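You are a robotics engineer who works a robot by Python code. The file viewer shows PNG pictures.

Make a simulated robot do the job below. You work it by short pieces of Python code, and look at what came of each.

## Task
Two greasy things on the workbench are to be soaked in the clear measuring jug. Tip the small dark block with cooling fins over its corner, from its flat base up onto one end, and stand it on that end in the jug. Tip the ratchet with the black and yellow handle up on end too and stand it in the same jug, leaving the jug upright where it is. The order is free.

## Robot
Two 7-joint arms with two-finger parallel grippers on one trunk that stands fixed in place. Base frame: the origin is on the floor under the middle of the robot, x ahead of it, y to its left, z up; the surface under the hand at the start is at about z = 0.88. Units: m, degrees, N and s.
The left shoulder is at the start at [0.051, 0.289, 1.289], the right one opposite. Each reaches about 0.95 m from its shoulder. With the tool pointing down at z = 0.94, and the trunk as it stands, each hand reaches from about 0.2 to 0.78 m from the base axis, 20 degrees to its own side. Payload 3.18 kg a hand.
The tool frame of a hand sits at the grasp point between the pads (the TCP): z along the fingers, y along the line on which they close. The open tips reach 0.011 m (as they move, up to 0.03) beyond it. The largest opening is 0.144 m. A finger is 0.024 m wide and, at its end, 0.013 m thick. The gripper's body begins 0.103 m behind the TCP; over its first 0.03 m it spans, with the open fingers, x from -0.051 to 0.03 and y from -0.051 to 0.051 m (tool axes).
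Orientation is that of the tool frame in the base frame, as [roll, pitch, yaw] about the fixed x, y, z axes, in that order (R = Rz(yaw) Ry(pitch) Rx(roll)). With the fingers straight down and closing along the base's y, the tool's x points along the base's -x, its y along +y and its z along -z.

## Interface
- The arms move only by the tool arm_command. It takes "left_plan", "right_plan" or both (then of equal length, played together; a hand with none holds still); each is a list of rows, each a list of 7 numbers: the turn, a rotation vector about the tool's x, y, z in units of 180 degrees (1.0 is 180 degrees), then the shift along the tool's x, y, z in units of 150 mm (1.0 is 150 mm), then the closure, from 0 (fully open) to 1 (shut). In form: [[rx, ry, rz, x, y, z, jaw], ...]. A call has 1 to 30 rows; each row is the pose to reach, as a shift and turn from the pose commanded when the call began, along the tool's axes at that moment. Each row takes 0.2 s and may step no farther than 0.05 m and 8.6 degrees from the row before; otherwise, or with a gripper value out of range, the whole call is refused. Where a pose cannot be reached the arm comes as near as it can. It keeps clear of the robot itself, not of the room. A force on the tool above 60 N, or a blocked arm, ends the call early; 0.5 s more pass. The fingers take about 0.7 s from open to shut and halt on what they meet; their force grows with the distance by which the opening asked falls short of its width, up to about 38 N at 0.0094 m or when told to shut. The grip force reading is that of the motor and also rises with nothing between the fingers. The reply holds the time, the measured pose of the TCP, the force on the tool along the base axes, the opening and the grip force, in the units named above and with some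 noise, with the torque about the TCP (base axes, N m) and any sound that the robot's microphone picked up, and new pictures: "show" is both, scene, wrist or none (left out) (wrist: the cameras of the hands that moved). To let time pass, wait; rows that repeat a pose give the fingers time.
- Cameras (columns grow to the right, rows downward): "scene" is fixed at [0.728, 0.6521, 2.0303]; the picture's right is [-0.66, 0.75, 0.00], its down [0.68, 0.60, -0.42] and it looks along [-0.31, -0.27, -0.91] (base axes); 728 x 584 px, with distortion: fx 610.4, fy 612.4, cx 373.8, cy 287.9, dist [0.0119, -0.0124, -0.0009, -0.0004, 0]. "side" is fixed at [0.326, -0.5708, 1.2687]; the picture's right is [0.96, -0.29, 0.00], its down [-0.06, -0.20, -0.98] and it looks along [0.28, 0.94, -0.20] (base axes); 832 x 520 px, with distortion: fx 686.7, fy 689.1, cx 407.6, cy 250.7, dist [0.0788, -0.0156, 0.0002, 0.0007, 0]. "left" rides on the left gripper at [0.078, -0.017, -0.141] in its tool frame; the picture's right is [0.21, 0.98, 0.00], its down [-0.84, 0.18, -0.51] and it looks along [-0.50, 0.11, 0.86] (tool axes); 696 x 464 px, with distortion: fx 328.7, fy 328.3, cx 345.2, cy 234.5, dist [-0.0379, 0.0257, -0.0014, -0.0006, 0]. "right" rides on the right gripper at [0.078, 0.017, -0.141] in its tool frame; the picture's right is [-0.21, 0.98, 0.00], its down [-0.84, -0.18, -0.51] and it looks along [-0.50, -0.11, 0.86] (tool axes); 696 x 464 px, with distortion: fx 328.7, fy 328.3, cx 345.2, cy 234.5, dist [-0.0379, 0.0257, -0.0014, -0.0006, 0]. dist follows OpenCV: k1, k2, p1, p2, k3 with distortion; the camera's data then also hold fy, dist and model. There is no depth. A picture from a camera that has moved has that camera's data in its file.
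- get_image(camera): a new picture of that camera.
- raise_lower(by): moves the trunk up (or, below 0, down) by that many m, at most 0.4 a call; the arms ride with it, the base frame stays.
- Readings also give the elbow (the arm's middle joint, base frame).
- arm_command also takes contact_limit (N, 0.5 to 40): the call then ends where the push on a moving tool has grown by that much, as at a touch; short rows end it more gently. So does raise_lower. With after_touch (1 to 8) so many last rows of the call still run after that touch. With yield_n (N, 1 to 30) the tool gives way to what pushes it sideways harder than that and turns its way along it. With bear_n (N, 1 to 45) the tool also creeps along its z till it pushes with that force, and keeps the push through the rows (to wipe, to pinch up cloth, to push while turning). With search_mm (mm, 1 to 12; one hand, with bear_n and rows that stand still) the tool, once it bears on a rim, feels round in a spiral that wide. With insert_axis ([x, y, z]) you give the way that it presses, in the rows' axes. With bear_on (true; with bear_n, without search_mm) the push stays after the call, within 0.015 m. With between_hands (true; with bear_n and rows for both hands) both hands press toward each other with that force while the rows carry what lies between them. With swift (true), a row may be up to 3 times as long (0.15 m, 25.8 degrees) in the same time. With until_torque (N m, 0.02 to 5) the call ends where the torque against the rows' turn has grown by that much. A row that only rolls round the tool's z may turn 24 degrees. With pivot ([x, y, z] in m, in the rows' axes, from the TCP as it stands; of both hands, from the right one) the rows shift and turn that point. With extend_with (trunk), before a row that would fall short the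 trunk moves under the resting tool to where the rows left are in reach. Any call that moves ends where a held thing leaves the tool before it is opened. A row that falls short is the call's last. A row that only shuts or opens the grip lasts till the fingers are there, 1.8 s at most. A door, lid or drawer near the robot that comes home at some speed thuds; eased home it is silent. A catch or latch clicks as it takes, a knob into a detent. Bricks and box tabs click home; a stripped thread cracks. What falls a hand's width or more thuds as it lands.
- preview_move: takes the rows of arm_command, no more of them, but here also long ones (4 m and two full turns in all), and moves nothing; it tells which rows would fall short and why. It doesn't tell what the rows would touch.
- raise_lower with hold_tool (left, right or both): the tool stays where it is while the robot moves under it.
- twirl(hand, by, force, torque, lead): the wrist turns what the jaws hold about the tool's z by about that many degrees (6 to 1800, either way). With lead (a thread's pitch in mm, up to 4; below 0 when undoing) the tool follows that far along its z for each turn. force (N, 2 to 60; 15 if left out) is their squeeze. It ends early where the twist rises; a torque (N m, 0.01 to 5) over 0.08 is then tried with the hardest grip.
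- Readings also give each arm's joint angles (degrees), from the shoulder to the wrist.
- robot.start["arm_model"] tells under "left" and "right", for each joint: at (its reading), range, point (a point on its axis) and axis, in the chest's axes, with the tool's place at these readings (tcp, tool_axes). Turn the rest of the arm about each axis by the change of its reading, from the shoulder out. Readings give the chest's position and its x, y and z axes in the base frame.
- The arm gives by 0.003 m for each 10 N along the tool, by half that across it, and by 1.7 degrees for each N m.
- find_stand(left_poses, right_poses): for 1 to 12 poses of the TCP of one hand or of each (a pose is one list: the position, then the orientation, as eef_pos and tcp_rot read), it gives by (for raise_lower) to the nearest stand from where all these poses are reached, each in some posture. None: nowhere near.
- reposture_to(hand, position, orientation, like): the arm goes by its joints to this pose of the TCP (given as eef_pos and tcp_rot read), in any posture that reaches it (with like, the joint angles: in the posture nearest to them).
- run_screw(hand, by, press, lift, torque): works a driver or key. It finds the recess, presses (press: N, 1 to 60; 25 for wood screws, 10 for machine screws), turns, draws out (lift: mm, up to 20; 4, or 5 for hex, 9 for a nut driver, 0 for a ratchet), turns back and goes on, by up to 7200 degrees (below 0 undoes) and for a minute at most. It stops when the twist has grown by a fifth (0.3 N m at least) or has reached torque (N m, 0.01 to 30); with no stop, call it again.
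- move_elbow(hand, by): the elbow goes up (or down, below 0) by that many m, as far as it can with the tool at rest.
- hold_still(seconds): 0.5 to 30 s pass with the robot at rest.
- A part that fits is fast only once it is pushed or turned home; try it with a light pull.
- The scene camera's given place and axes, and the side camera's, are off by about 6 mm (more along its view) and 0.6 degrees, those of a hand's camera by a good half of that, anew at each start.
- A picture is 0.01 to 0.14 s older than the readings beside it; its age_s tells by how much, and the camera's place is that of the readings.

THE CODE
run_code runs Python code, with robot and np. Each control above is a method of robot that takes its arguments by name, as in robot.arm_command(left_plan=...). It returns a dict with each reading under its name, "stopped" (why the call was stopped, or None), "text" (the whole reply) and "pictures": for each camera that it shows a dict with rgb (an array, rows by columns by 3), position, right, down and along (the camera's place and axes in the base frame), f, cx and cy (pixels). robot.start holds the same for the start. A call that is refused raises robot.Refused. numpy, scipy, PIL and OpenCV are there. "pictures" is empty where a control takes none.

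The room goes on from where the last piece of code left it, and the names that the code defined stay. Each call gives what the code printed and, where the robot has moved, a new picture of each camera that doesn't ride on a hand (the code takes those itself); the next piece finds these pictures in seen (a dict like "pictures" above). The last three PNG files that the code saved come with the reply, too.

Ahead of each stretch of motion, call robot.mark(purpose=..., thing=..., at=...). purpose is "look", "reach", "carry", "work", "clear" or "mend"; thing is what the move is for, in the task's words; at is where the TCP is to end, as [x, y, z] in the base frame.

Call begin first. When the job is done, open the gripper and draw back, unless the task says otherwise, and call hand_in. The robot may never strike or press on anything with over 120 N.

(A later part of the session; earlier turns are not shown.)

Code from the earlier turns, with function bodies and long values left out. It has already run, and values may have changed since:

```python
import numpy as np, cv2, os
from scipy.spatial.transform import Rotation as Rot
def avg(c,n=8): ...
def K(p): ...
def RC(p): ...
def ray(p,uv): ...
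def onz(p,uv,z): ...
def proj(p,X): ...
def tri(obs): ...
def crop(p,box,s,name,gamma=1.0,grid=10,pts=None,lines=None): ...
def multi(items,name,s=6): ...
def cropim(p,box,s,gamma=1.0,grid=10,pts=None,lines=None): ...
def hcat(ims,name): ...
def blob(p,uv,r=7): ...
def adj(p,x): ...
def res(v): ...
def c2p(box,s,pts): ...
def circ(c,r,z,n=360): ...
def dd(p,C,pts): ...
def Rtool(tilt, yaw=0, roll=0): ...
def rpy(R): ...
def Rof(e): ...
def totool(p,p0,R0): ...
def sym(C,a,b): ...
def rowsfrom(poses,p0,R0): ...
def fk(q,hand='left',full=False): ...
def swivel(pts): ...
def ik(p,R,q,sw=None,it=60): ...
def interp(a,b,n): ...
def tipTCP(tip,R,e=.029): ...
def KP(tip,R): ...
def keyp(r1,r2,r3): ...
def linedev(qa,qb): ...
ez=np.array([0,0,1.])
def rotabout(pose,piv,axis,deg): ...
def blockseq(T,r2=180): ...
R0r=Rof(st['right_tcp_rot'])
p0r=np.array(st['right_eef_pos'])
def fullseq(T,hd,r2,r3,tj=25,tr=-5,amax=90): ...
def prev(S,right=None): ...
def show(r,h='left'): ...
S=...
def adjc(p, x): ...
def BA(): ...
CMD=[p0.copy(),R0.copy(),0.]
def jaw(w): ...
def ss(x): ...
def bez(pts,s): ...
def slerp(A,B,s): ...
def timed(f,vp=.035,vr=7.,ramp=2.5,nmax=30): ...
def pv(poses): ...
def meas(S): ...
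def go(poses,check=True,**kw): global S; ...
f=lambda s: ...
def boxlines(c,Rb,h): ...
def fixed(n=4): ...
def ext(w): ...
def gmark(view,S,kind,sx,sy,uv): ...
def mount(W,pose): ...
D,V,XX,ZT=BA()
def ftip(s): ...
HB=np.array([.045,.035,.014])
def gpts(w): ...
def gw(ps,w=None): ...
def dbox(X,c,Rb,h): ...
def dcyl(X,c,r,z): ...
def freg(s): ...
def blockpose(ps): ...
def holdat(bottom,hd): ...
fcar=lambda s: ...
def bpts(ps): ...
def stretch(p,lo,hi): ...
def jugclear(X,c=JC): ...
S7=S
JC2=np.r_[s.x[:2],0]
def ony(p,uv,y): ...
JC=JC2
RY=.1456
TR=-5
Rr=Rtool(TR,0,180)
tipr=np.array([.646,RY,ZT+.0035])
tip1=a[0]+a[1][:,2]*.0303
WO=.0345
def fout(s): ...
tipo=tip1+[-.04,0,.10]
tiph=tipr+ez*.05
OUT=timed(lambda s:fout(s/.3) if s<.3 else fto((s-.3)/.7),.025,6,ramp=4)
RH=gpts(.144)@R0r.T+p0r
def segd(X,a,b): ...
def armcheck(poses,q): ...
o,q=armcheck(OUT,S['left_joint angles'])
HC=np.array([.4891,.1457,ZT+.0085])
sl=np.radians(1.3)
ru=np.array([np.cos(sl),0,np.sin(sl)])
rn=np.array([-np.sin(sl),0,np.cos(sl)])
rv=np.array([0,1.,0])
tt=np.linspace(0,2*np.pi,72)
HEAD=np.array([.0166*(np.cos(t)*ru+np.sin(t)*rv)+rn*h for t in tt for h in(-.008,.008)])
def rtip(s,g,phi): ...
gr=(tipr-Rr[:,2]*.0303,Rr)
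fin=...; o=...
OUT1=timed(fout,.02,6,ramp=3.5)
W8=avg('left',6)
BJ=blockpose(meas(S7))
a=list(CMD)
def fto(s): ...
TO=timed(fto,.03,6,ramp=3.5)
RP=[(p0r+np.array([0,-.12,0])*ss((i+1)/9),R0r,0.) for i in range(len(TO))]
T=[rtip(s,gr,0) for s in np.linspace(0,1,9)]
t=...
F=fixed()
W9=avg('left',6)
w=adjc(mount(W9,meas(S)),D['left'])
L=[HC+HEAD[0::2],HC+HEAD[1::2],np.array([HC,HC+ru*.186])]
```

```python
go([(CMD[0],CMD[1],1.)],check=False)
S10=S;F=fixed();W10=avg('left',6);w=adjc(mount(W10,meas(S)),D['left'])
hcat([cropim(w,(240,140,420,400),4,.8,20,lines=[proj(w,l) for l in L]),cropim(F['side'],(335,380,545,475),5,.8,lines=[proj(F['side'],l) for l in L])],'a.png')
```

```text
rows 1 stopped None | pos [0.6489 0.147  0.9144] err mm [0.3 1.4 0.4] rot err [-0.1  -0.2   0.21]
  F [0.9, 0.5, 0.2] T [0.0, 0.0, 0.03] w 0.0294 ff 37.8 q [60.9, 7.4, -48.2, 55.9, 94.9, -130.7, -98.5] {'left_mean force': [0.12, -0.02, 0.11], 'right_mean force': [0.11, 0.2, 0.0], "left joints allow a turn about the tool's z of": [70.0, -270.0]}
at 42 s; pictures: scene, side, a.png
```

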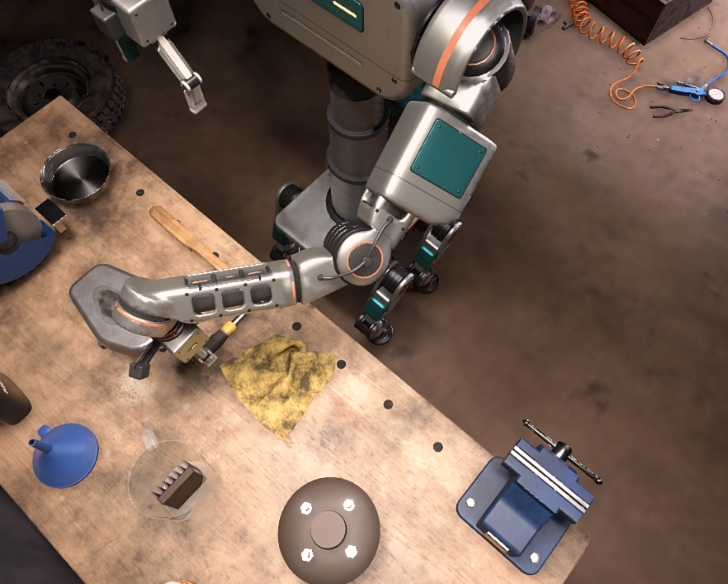

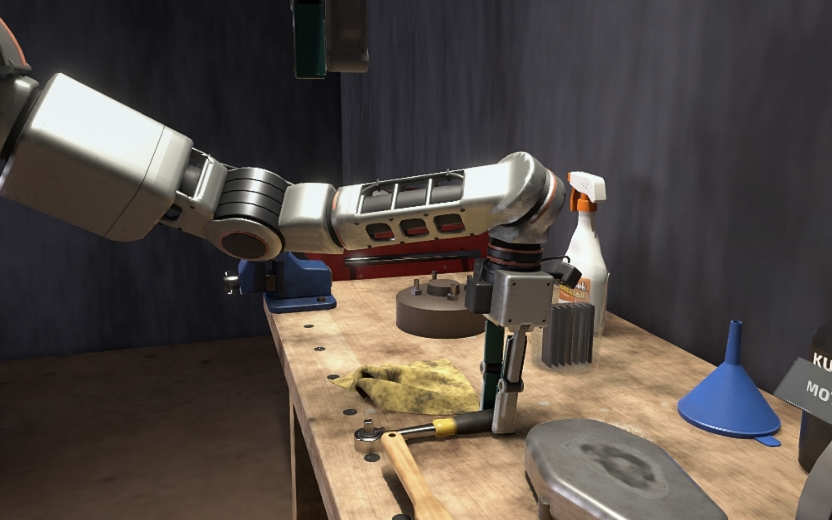

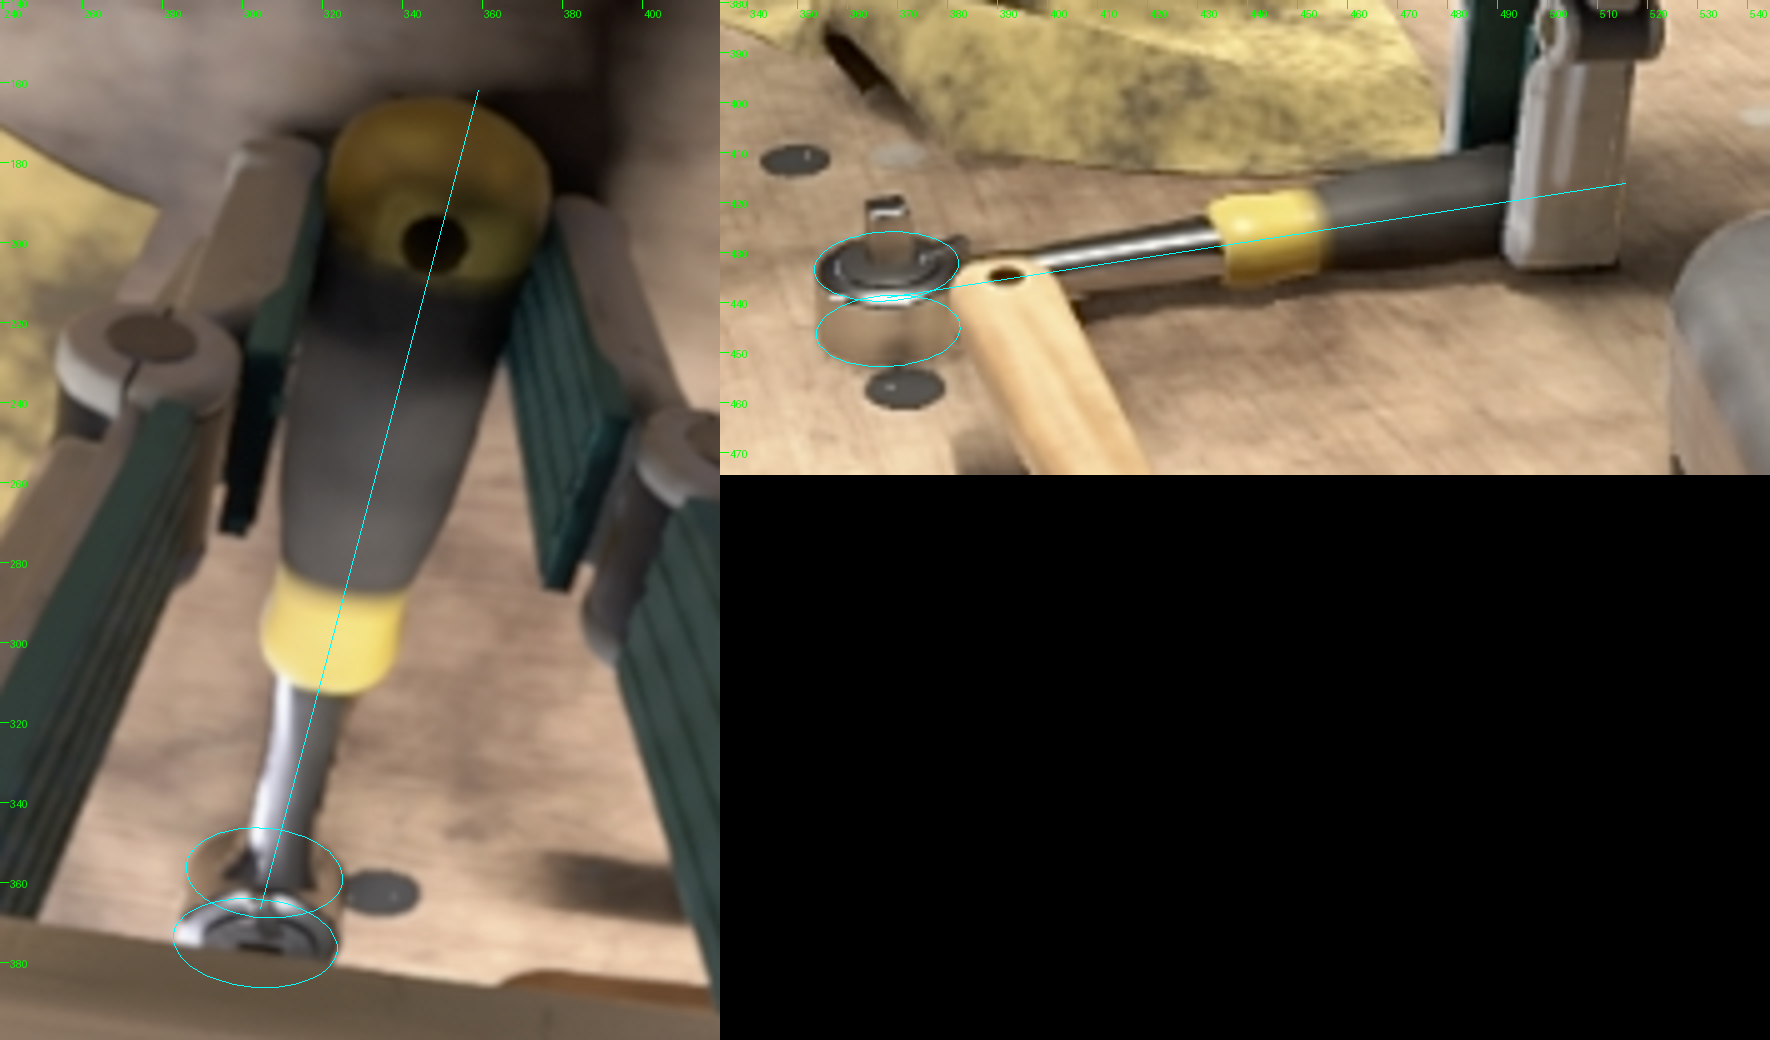

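```python
pg,Rg=meas(S);off=CMD[0]-pg;a=list(CMD)
def frt(s):
    p,R,j=rtip(s,(pg,a[1]),0);return (p+off*[1-s,1,1-s]-ez*.0012*np.sin(np.pi/2*min(1,s*1.5)),R,1.)
RT=timed(frt,.02,4.2);print(len(RT))
robot.mark(purpose='work',thing='ratchet with the black and yellow handle',at=[float(x) for x in RT[-1][0]])
go(RT)
RHc=Rg.T@(HC-pg);RHEAD=(HC+HEAD-pg)@Rg;REND=Rg.T@(np.r_[(HC+ru*.186)[0],pg[1],(HC+ru*.186)[2]]-pg)
def rlines(ps): return [RHEAD[0::2]@ps[1].T+ps[0],RHEAD[1::2]@ps[1].T+ps[0],np.array([RHc,REND])@ps[1].T+ps[0]]
S11=S;F=fixed();W11=avg('left',4);w=adjc(mount(W11,meas(S)),D['left']);L=rlines(meas(S));print(L[2],L[0][:,2].min())
hcat([cropim(w,(240,140,420,400),4,.8,20,lines=[proj(w,l) for l in L]),cropim(F['side'],(290,245,410,465),5,.8,lines=[proj(F['side'],l) for l in L])],'a.png')
```

```text
24
rows 24 stopped None | pos [0.4403 0.1458 1.0592] err mm [-2.4  0.2  3.1] rot err [-0.49 -1.02  0.03]
  F [1.4, -1.0, 6.6] T [-0.07, -0.3, -0.01] w 0.0294 ff 37.7 q [35.1, 36.0, -90.4, 141.9, -7.2, -125.1, -57.7] {"left joints allow a turn about the tool's z of": [160.0, -290.0]}
[[0.4646 0.1438 0.8992]
 [0.4619 0.146  1.0852]] 0.8827291890366284
at 47 s; pictures: scene, side, a.png
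```

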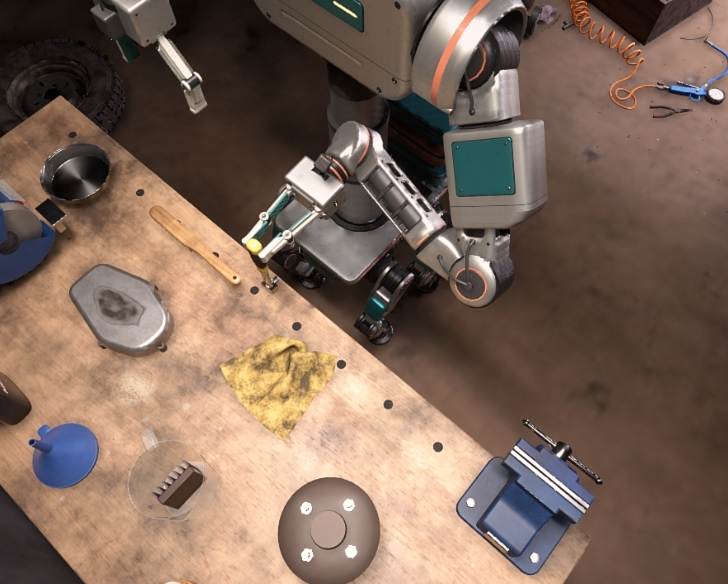

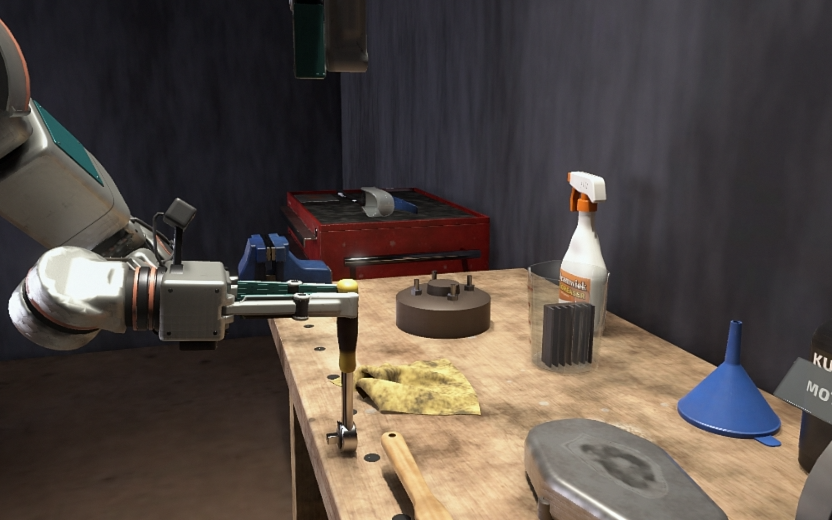

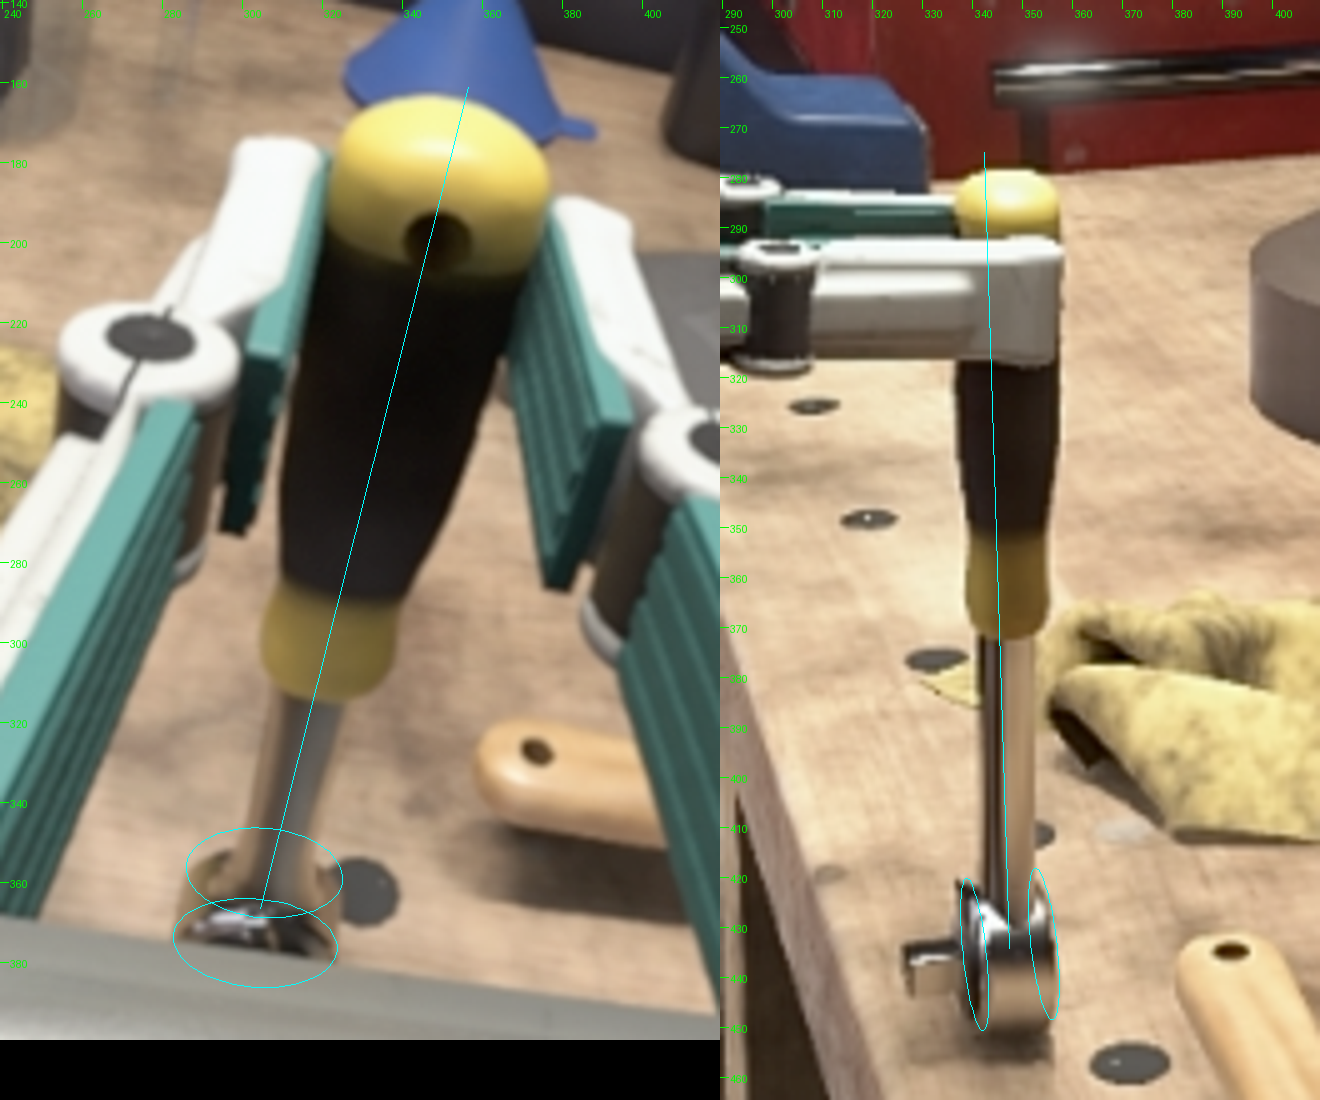

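```python
a=list(CMD);h0=a[0]+a[1]@RHc
Rv=Rtool(85,0,180)
def rhold(h,R=Rv): return (np.array(h)-R@RHc,R,1.)
h1=np.array([JC[0]+.001,.3437,1.026+.0166+.022])
frc=lambda s:rhold(bez([h0,h0+[.01,.005,.09],h0*.6+h1*.4+ez*.11,h1+(h0-h1)*[.25,.25,0]+ez*.015,h1],s),slerp(a[1],Rv,ss(s*2)))
RC_=timed(frc,.03,6,ramp=3)
print(len(RC_),min(dcyl(np.vstack(rlines(frc(s))),JC[:2],.10,1.026) for s in np.linspace(0,1,41)))
robot.mark(purpose='carry',thing='ratchet with the black and yellow handle',at=[float(x) for x in rhold([h1[0],h1[1]+.017,.902])[0]])
go(RC_)
S12=S;F=fixed();W12=avg('left',6);w=adjc(mount(W12,meas(S)),D['left']);L=rlines(meas(S));print(L[2],L[0][:,2].min())
L2=L+boxlines(*BJ,HB)
hcat([cropim(w,(200,220,420,410),5,.9,20,lines=[proj(w,l) for l in L2],pts=np.r_[proj(w,circ(JC,.0577,1.026,61)),proj(w,circ(JC,.047,.884,41))]),cropim(F['side'],(500,110,630,390),4,.8,lines=[proj(F['side'],l) for l in L2])],'a.png')
cropim(F['scene'],(90,420,230,540),8,1,lines=[proj(F['scene'],l) for l in L2]).save('b.png')
```

```text
19 0.02186315970487196
Traceback (most recent call last):
  File "code38", line 10, in <module>
    go(RC_)
    ~~^^^^^
  File "code19", line 25, in go
    if 'every row' not in t: raise Exception(t)
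                             ^^^^^^^^^^^^^^^^^^
Exception: left hand would fall short: row 2, 3, 4, 5, 6, 7, 8, 9 (row 2: joint 4 at its end (1 is at the shoulder); short by 0.006 m and 0.0 degrees; another posture of the arm reaches the last pose; with extend_with the robot looks for a place from which the rows are in reach)
at 47 s; pictures: scene, side
```

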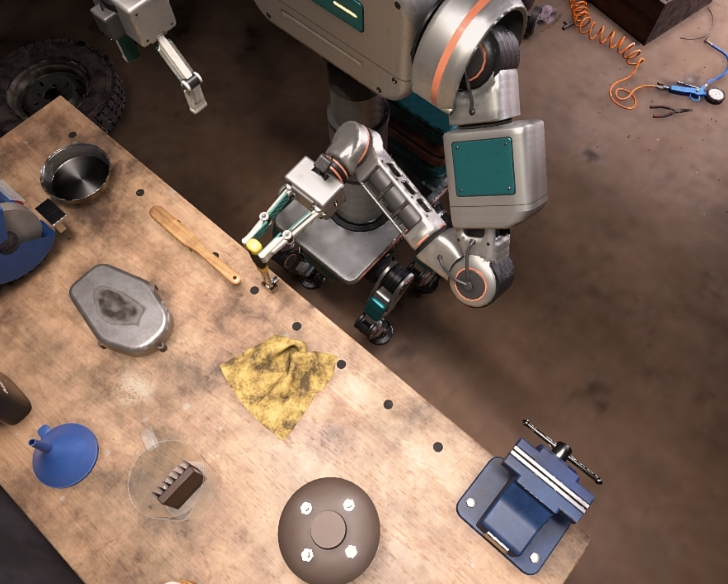

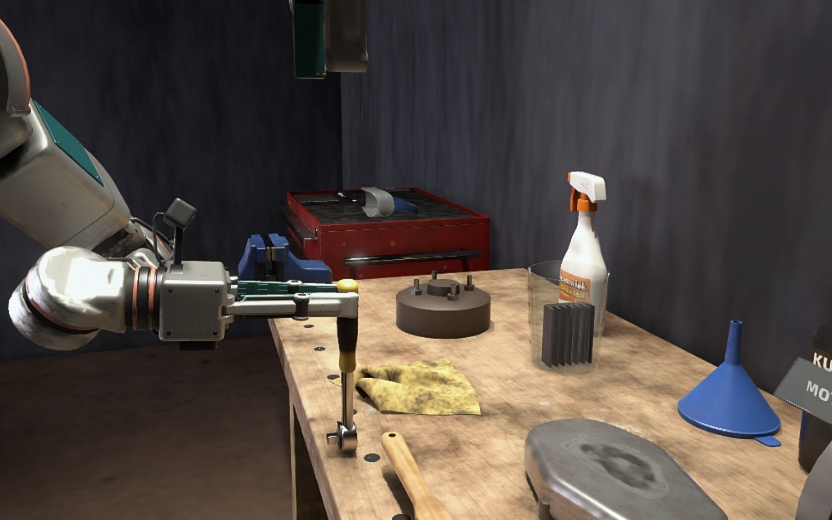

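```python
frc=lambda s:rhold(bez([h0,h0+[.07,0,.05],h0+[.18,.03,.09],h1+[-.12,-.075,.02],h1],s),slerp(a[1],Rv,ss(s*2)))
RC_=timed(frc,.03,6,ramp=3)
cl=min(dcyl(np.vstack(rlines(frc(s))),JC[:2],.10,1.026) for s in np.linspace(0,1,41));print(len(RC_),cl);assert cl>.015
print(np.array([p+R@RHc for p,R,j in RC_])[:8])
go(RC_)
S12=S;F=fixed();W12=avg('left',6);w=adjc(mount(W12,meas(S)),D['left']);L=rlines(meas(S));print(L[2],L[0][:,2].min())
L2=L+boxlines(*BJ,HB)
hcat([cropim(w,(200,220,420,410),5,.9,20,lines=[proj(w,l) for l in L2],pts=np.r_[proj(w,circ(JC,.0577,1.026,61)),proj(w,circ(JC,.047,.884,41))]),cropim(F['side'],(500,110,630,390),4,.8,lines=[proj(F['side'],l) for l in L2])],'a.png')
cropim(F['scene'],(90,420,230,540),8,1,lines=[proj(F['scene'],l) for l in L2]).save('b.png')
```

```text
18 0.010601449110586076
Traceback (most recent call last):
  File "code39", line 4, in <module>
    cl=min(dcyl(np.vstack(rlines(frc(s))),JC[:2],.10,1.026) for s in np.linspace(0,1,41));print(len(RC_),cl);assert cl>.015
                                                                                                                    ^^^^^^^
AssertionError
at 47 s; pictures: none, as the robot has not moved
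```

```python
frc=lambda s:rhold(bez([h0,h0+[.07,0,.05],h0+[.18,.03,.10],h1+[-.12,-.075,.04],h1],s),slerp(a[1],Rv,ss(s*2)))
RC_=timed(frc,.03,6,ramp=3)
cl=min(dcyl(np.vstack(rlines(frc(s))),JC[:2],.10,1.026) for s in np.linspace(0,1,41));print(len(RC_),cl);assert cl>.015
print(np.array([p+R@RHc for p,R,j in RC_])[:8])
go(RC_)
S12=S;F=fixed();W12=avg('left',6);w=adjc(mount(W12,meas(S)),D['left']);L=rlines(meas(S));print(L[2],L[0][:,2].min())
L2=L+boxlines(*BJ,HB)
hcat([cropim(w,(200,220,420,410),5,.9,20,lines=[proj(w,l) for l in L2],pts=np.r_[proj(w,circ(JC,.0577,1.026,61)),proj(w,circ(JC,.047,.884,41))]),cropim(F['side'],(500,110,630,390),4,.8,lines=[proj(F['side'],l) for l in L2])],'a.png')
cropim(F['scene'],(90,420,230,540),8,1,lines=[proj(F['scene'],l) for l in L2]).save('b.png')
```

```text
19 0.019887438305031677
[[0.4703 0.145  0.9   ]
 [0.4845 0.1458 0.9096]
 [0.5069 0.1487 0.9241]
 [0.5309 0.1539 0.9394]
 [0.5545 0.161  0.9547]
 [0.5774 0.1698 0.9699]
 [0.5996 0.1801 0.9849]
 [0.6212 0.1916 0.9995]]
rows 19 stopped None | pos [0.8114 0.3449 1.2223] err mm [ 2.9  0.5 -2.2] rot err [-0.15  0.3   0.11]
  F [0.3, -0.2, -2.4] T [0.0, 0.07, 0.0] w 0.0294 ff 38.4 q [74.4, 51.2, -75.0, 96.4, 15.4, -52.0, -86.7] {"left joints allow a turn about the tool's z of": [140.0, -250.0]}
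[[0.8356 0.3439 1.0623]
 [0.833  0.3449 1.2483]] 1.0458109613922513
at 51 s; pictures: scene, side, a.png, b.png
```

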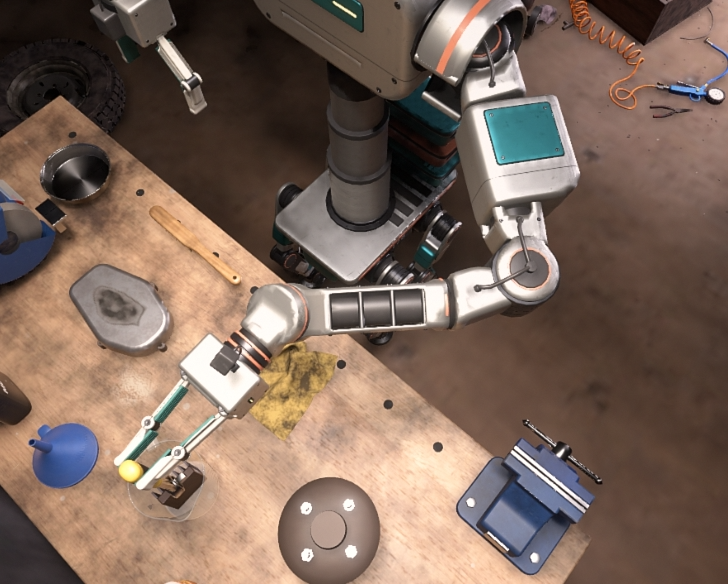

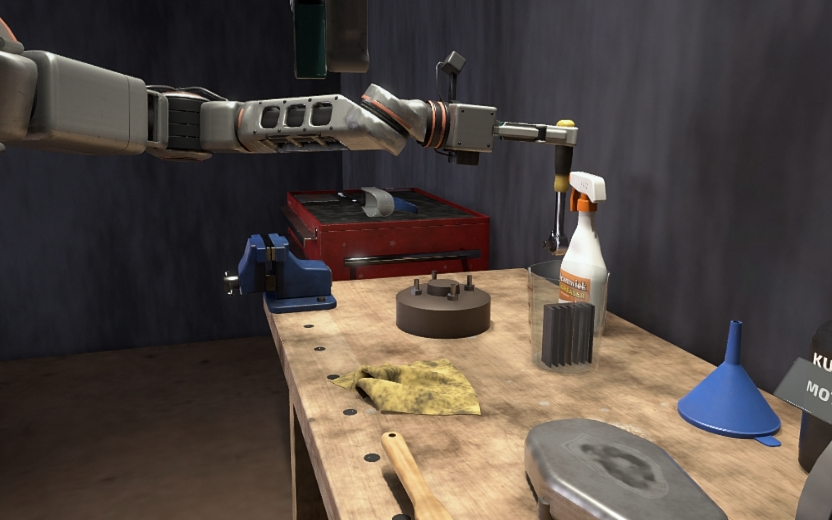

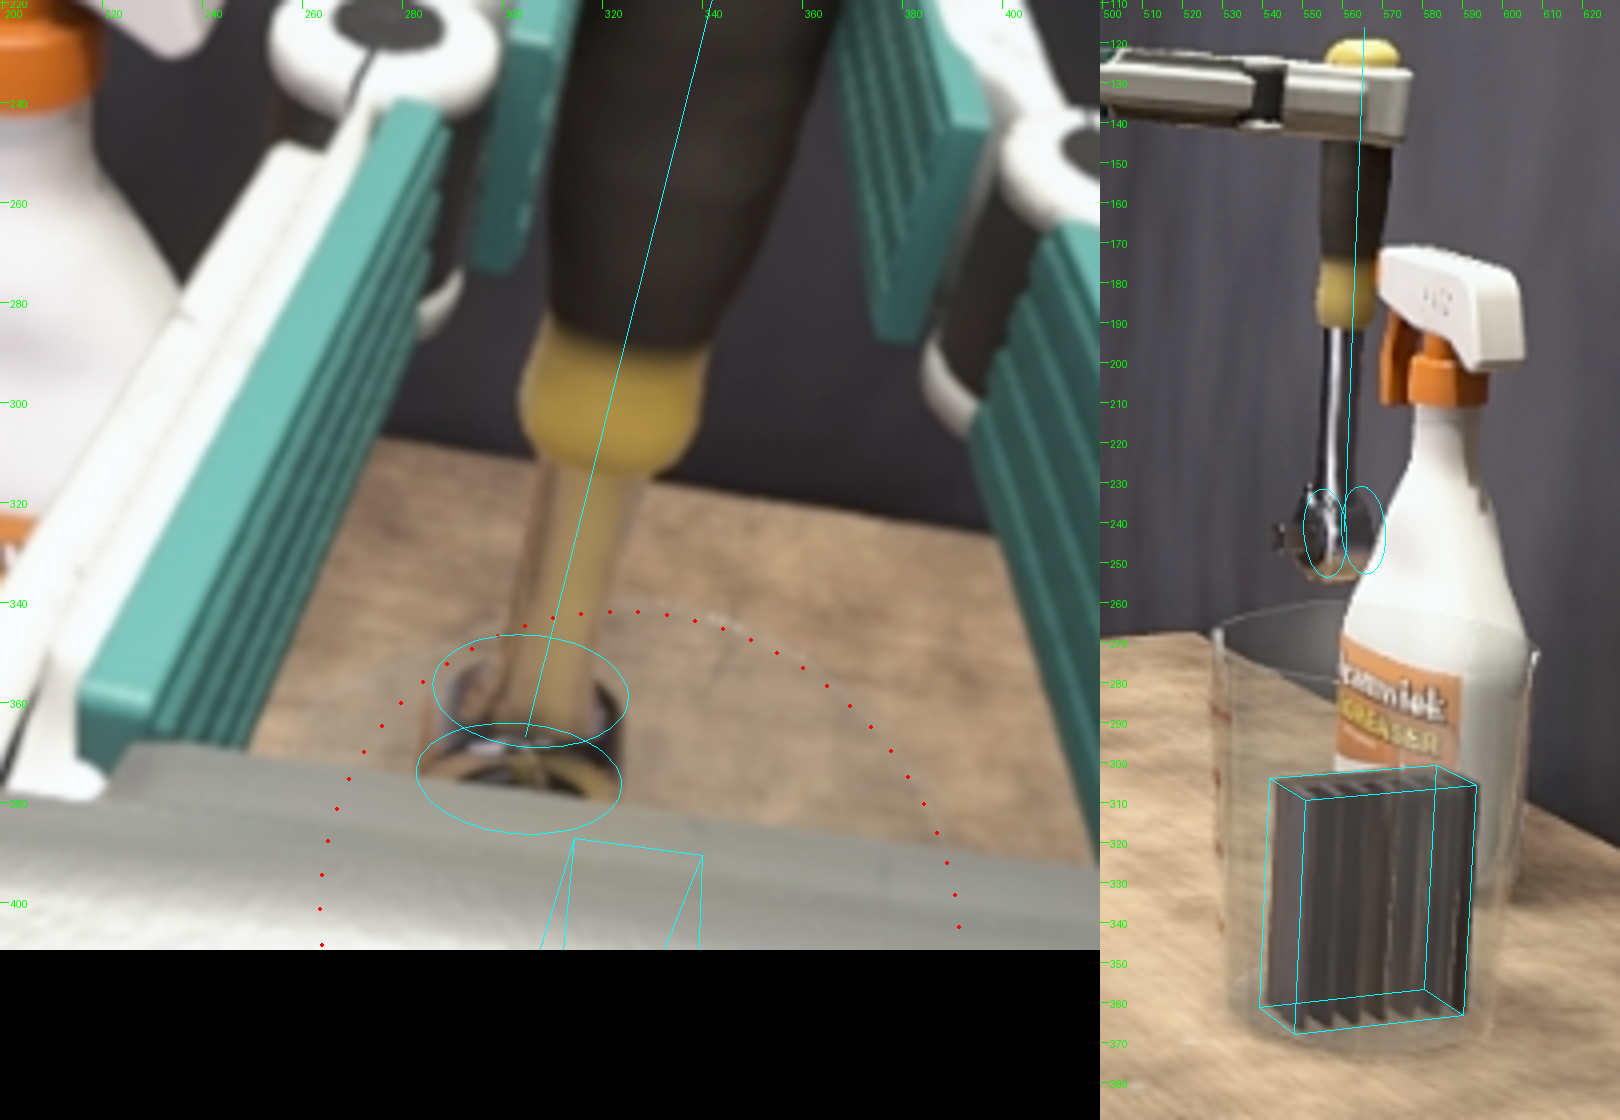

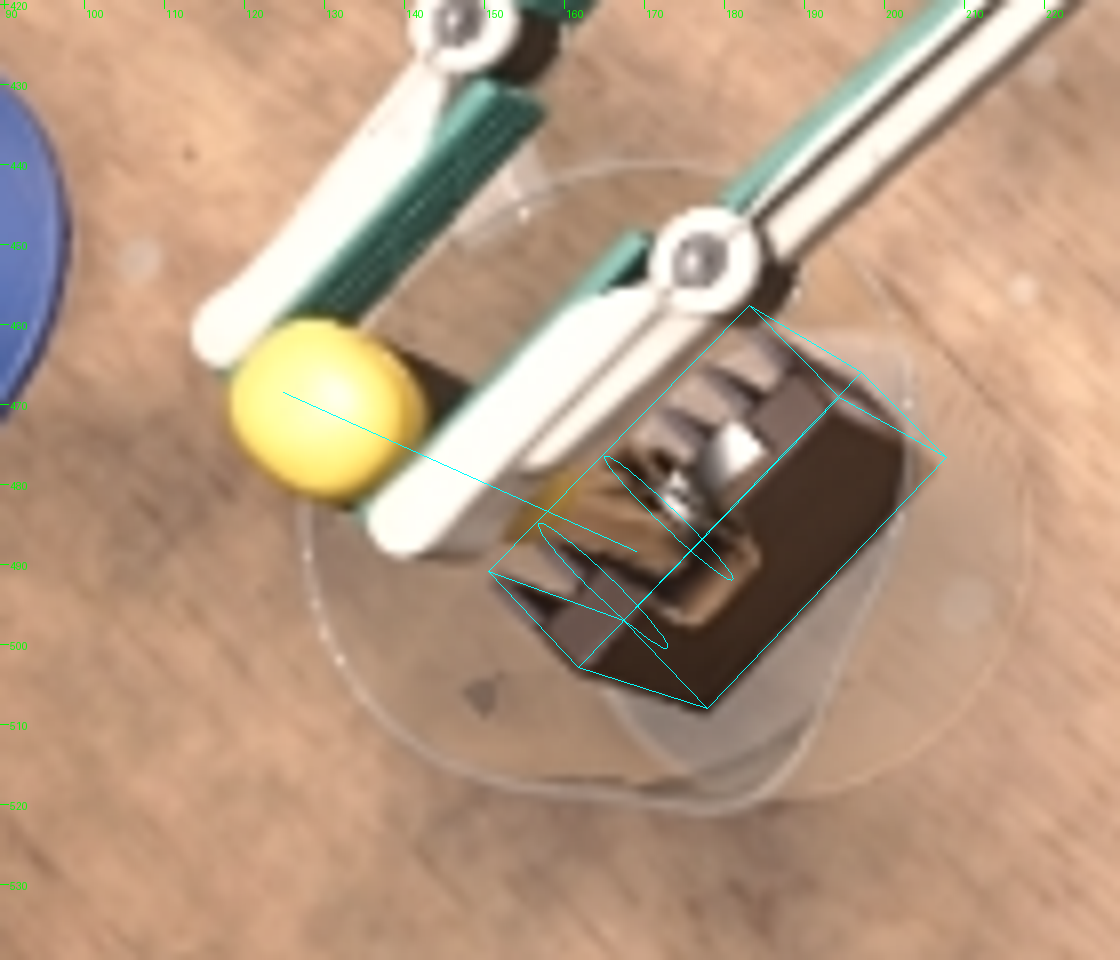

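```python
pm_,Rm_=meas(S);d=Rm_.T@np.array([-.0045,.001,0]);RHc=RHc+d;RHEAD=RHEAD+d;REND=REND+Rm_.T@np.array([.001,.001,-.002])
a=list(CMD);h0=a[0]+a[1]@RHc;print(h0)
Rl=Rot.from_euler('x',-5.5,degrees=True).as_matrix()@Rtool(85.8,0,180)
h2=np.array([.8335,.3440,.925])
fd=lambda s:rhold(bez([h0,[.8335,.3465,1.02],[.8335,.346,.97],h2],s),slerp(a[1],Rl,ss(s)))
go(timed(fd,.016,6,ramp=3))
S13=S;F=fixed();W13=avg('left',6);w=adjc(mount(W13,meas(S)),D['left']);L=rlines(meas(S));print(L[2],L[0][:,2].min())
L2=L+boxlines(*BJ,HB)
hcat([cropim(w,(200,190,460,410),4,.9,20,lines=[proj(w,l) for l in L2],pts=np.r_[proj(w,circ(JC,.0577,1.026,61)),proj(w,circ(JC,.047,.884,41))]),cropim(F['side'],(500,200,630,390),5,.8)],'a.png')
cropim(F['scene'],(110,420,240,540),8,1,lines=[proj(F['scene'],l) for l in L]).save('b.png')
```

```text
[0.8291 0.3447 1.0646]
rows 12 stopped None | pos [0.8108 0.3608 1.0842] err mm [0.1 1.8 0.3] rot err [ 0.17  0.19 -0.11]
  F [0.5, 0.5, -2.3] T [0.04, 0.06, 0.02] w 0.0294 ff 37.7 q [56.8, 48.0, -70.0, 87.9, -11.9, -42.6, -68.7] {"left joints allow a turn about the tool's z of": [160.0, -240.0]}
[[0.833  0.3463 0.9252]
 [0.8331 0.364  1.1083]] 0.9088317730192575
at 54 s; pictures: scene, side, a.png, b.png
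```

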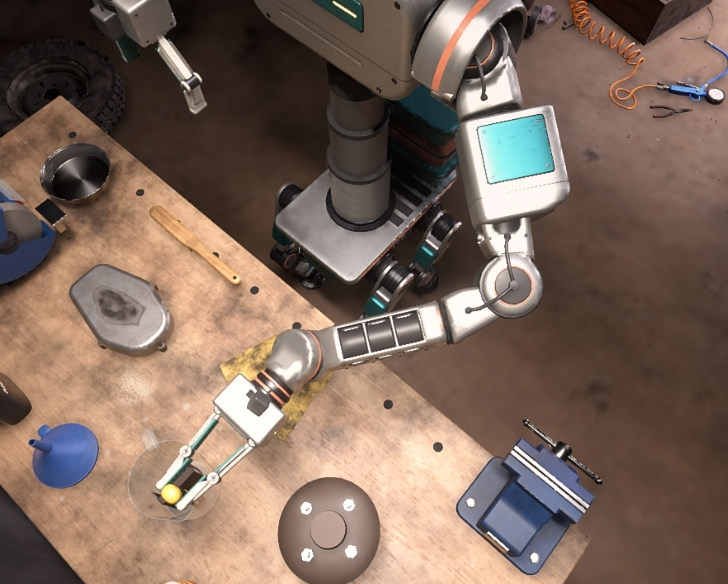

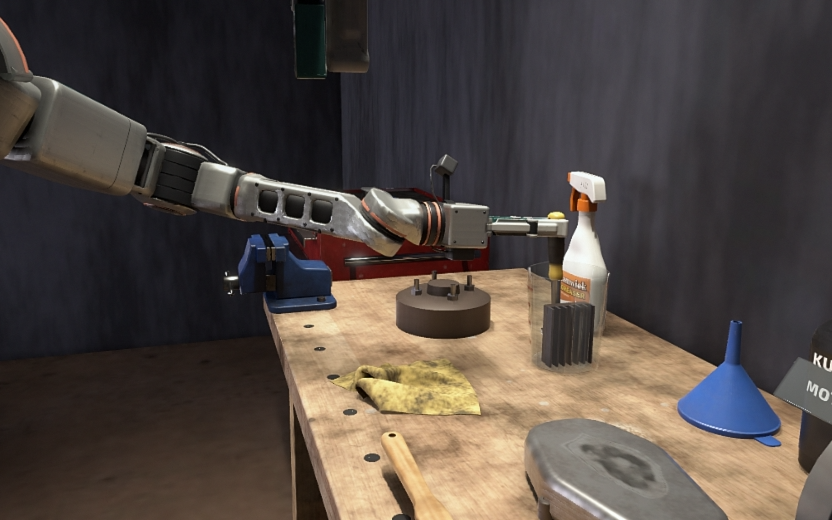

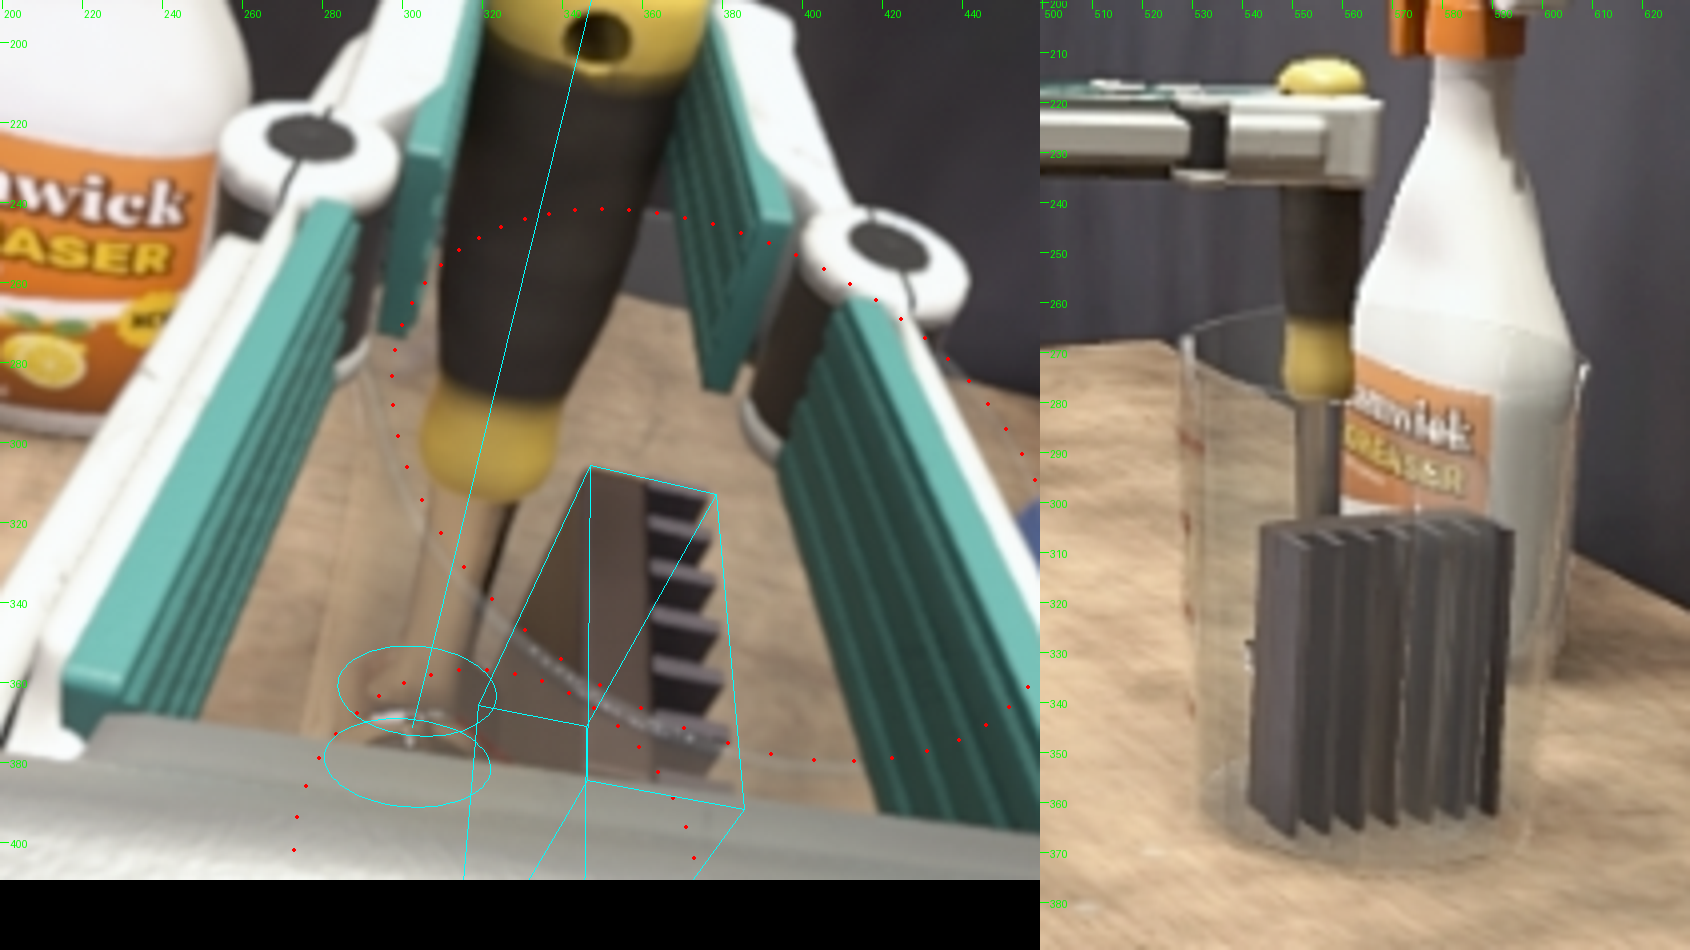

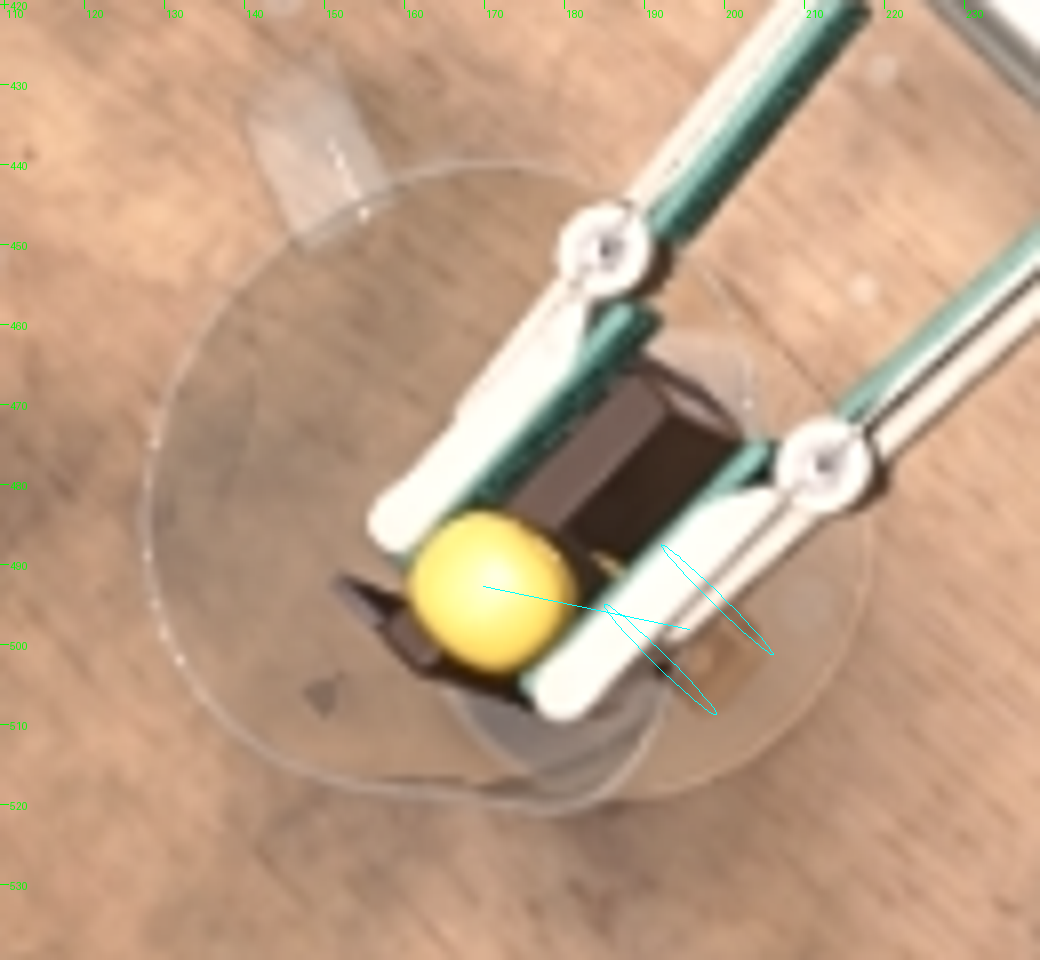

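```python
zs=[.921,.916,.911,.907,.905,.904,.903,.902,.901,.900,.899,.898,.897]
go([rhold([.8338,.3440-.0015*min(1,(i+1)/3),z],Rl) for i,z in enumerate(zs)],contact_limit=2.5)
S14=S;F=fixed();W14=avg('left',6);w=adjc(mount(W14,meas(S)),D['left']);L=rlines(meas(S));print(L[2],L[0][:,2].min())
L2=L+boxlines(*BJ,HB)
hcat([cropim(w,(200,170,460,410),4,.9,20,lines=[proj(w,l) for l in L2],pts=np.r_[proj(w,circ(JC,.0577,1.026,61)),proj(w,circ(JC,.047,.884,41))]),cropim(F['side'],(500,200,630,390),5,.8)],'a.png')
cropim(F['scene'],(110,420,240,540),8,1,lines=[proj(F['scene'],l) for l in L]).save('b.png')
```

```text
rows 13 stopped stopped in row 11 (left hand): the force on the tool changed by as much as was asked; the commanded pose now lies on the row's line, as far along as the tool got | pos [0.8117 0.3584 1.0603] err mm [0.7 0.9 4.4] rot err [-0.15 -0.24 -0.08]
  F [-0.2, 0.0, 0.4] T [-0.05, -0.04, -0.04] w 0.0294 ff 38.5 q [54.0, 46.4, -68.8, 85.5, -17.4, -41.4, -65.4] {"left joints allow a turn about the tool's z of": [160.0, -250.0], 'stopped in row 11 (left hand)': "the force on the tool changed by as much as was asked; the commanded pose now lies on the row's line, as far along as the tool got"}
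[[0.8351 0.343  0.9015]
 [0.8338 0.3617 1.0846]] 0.8852487278297773
at 56 s; pictures: scene, side, a.png, b.png
```

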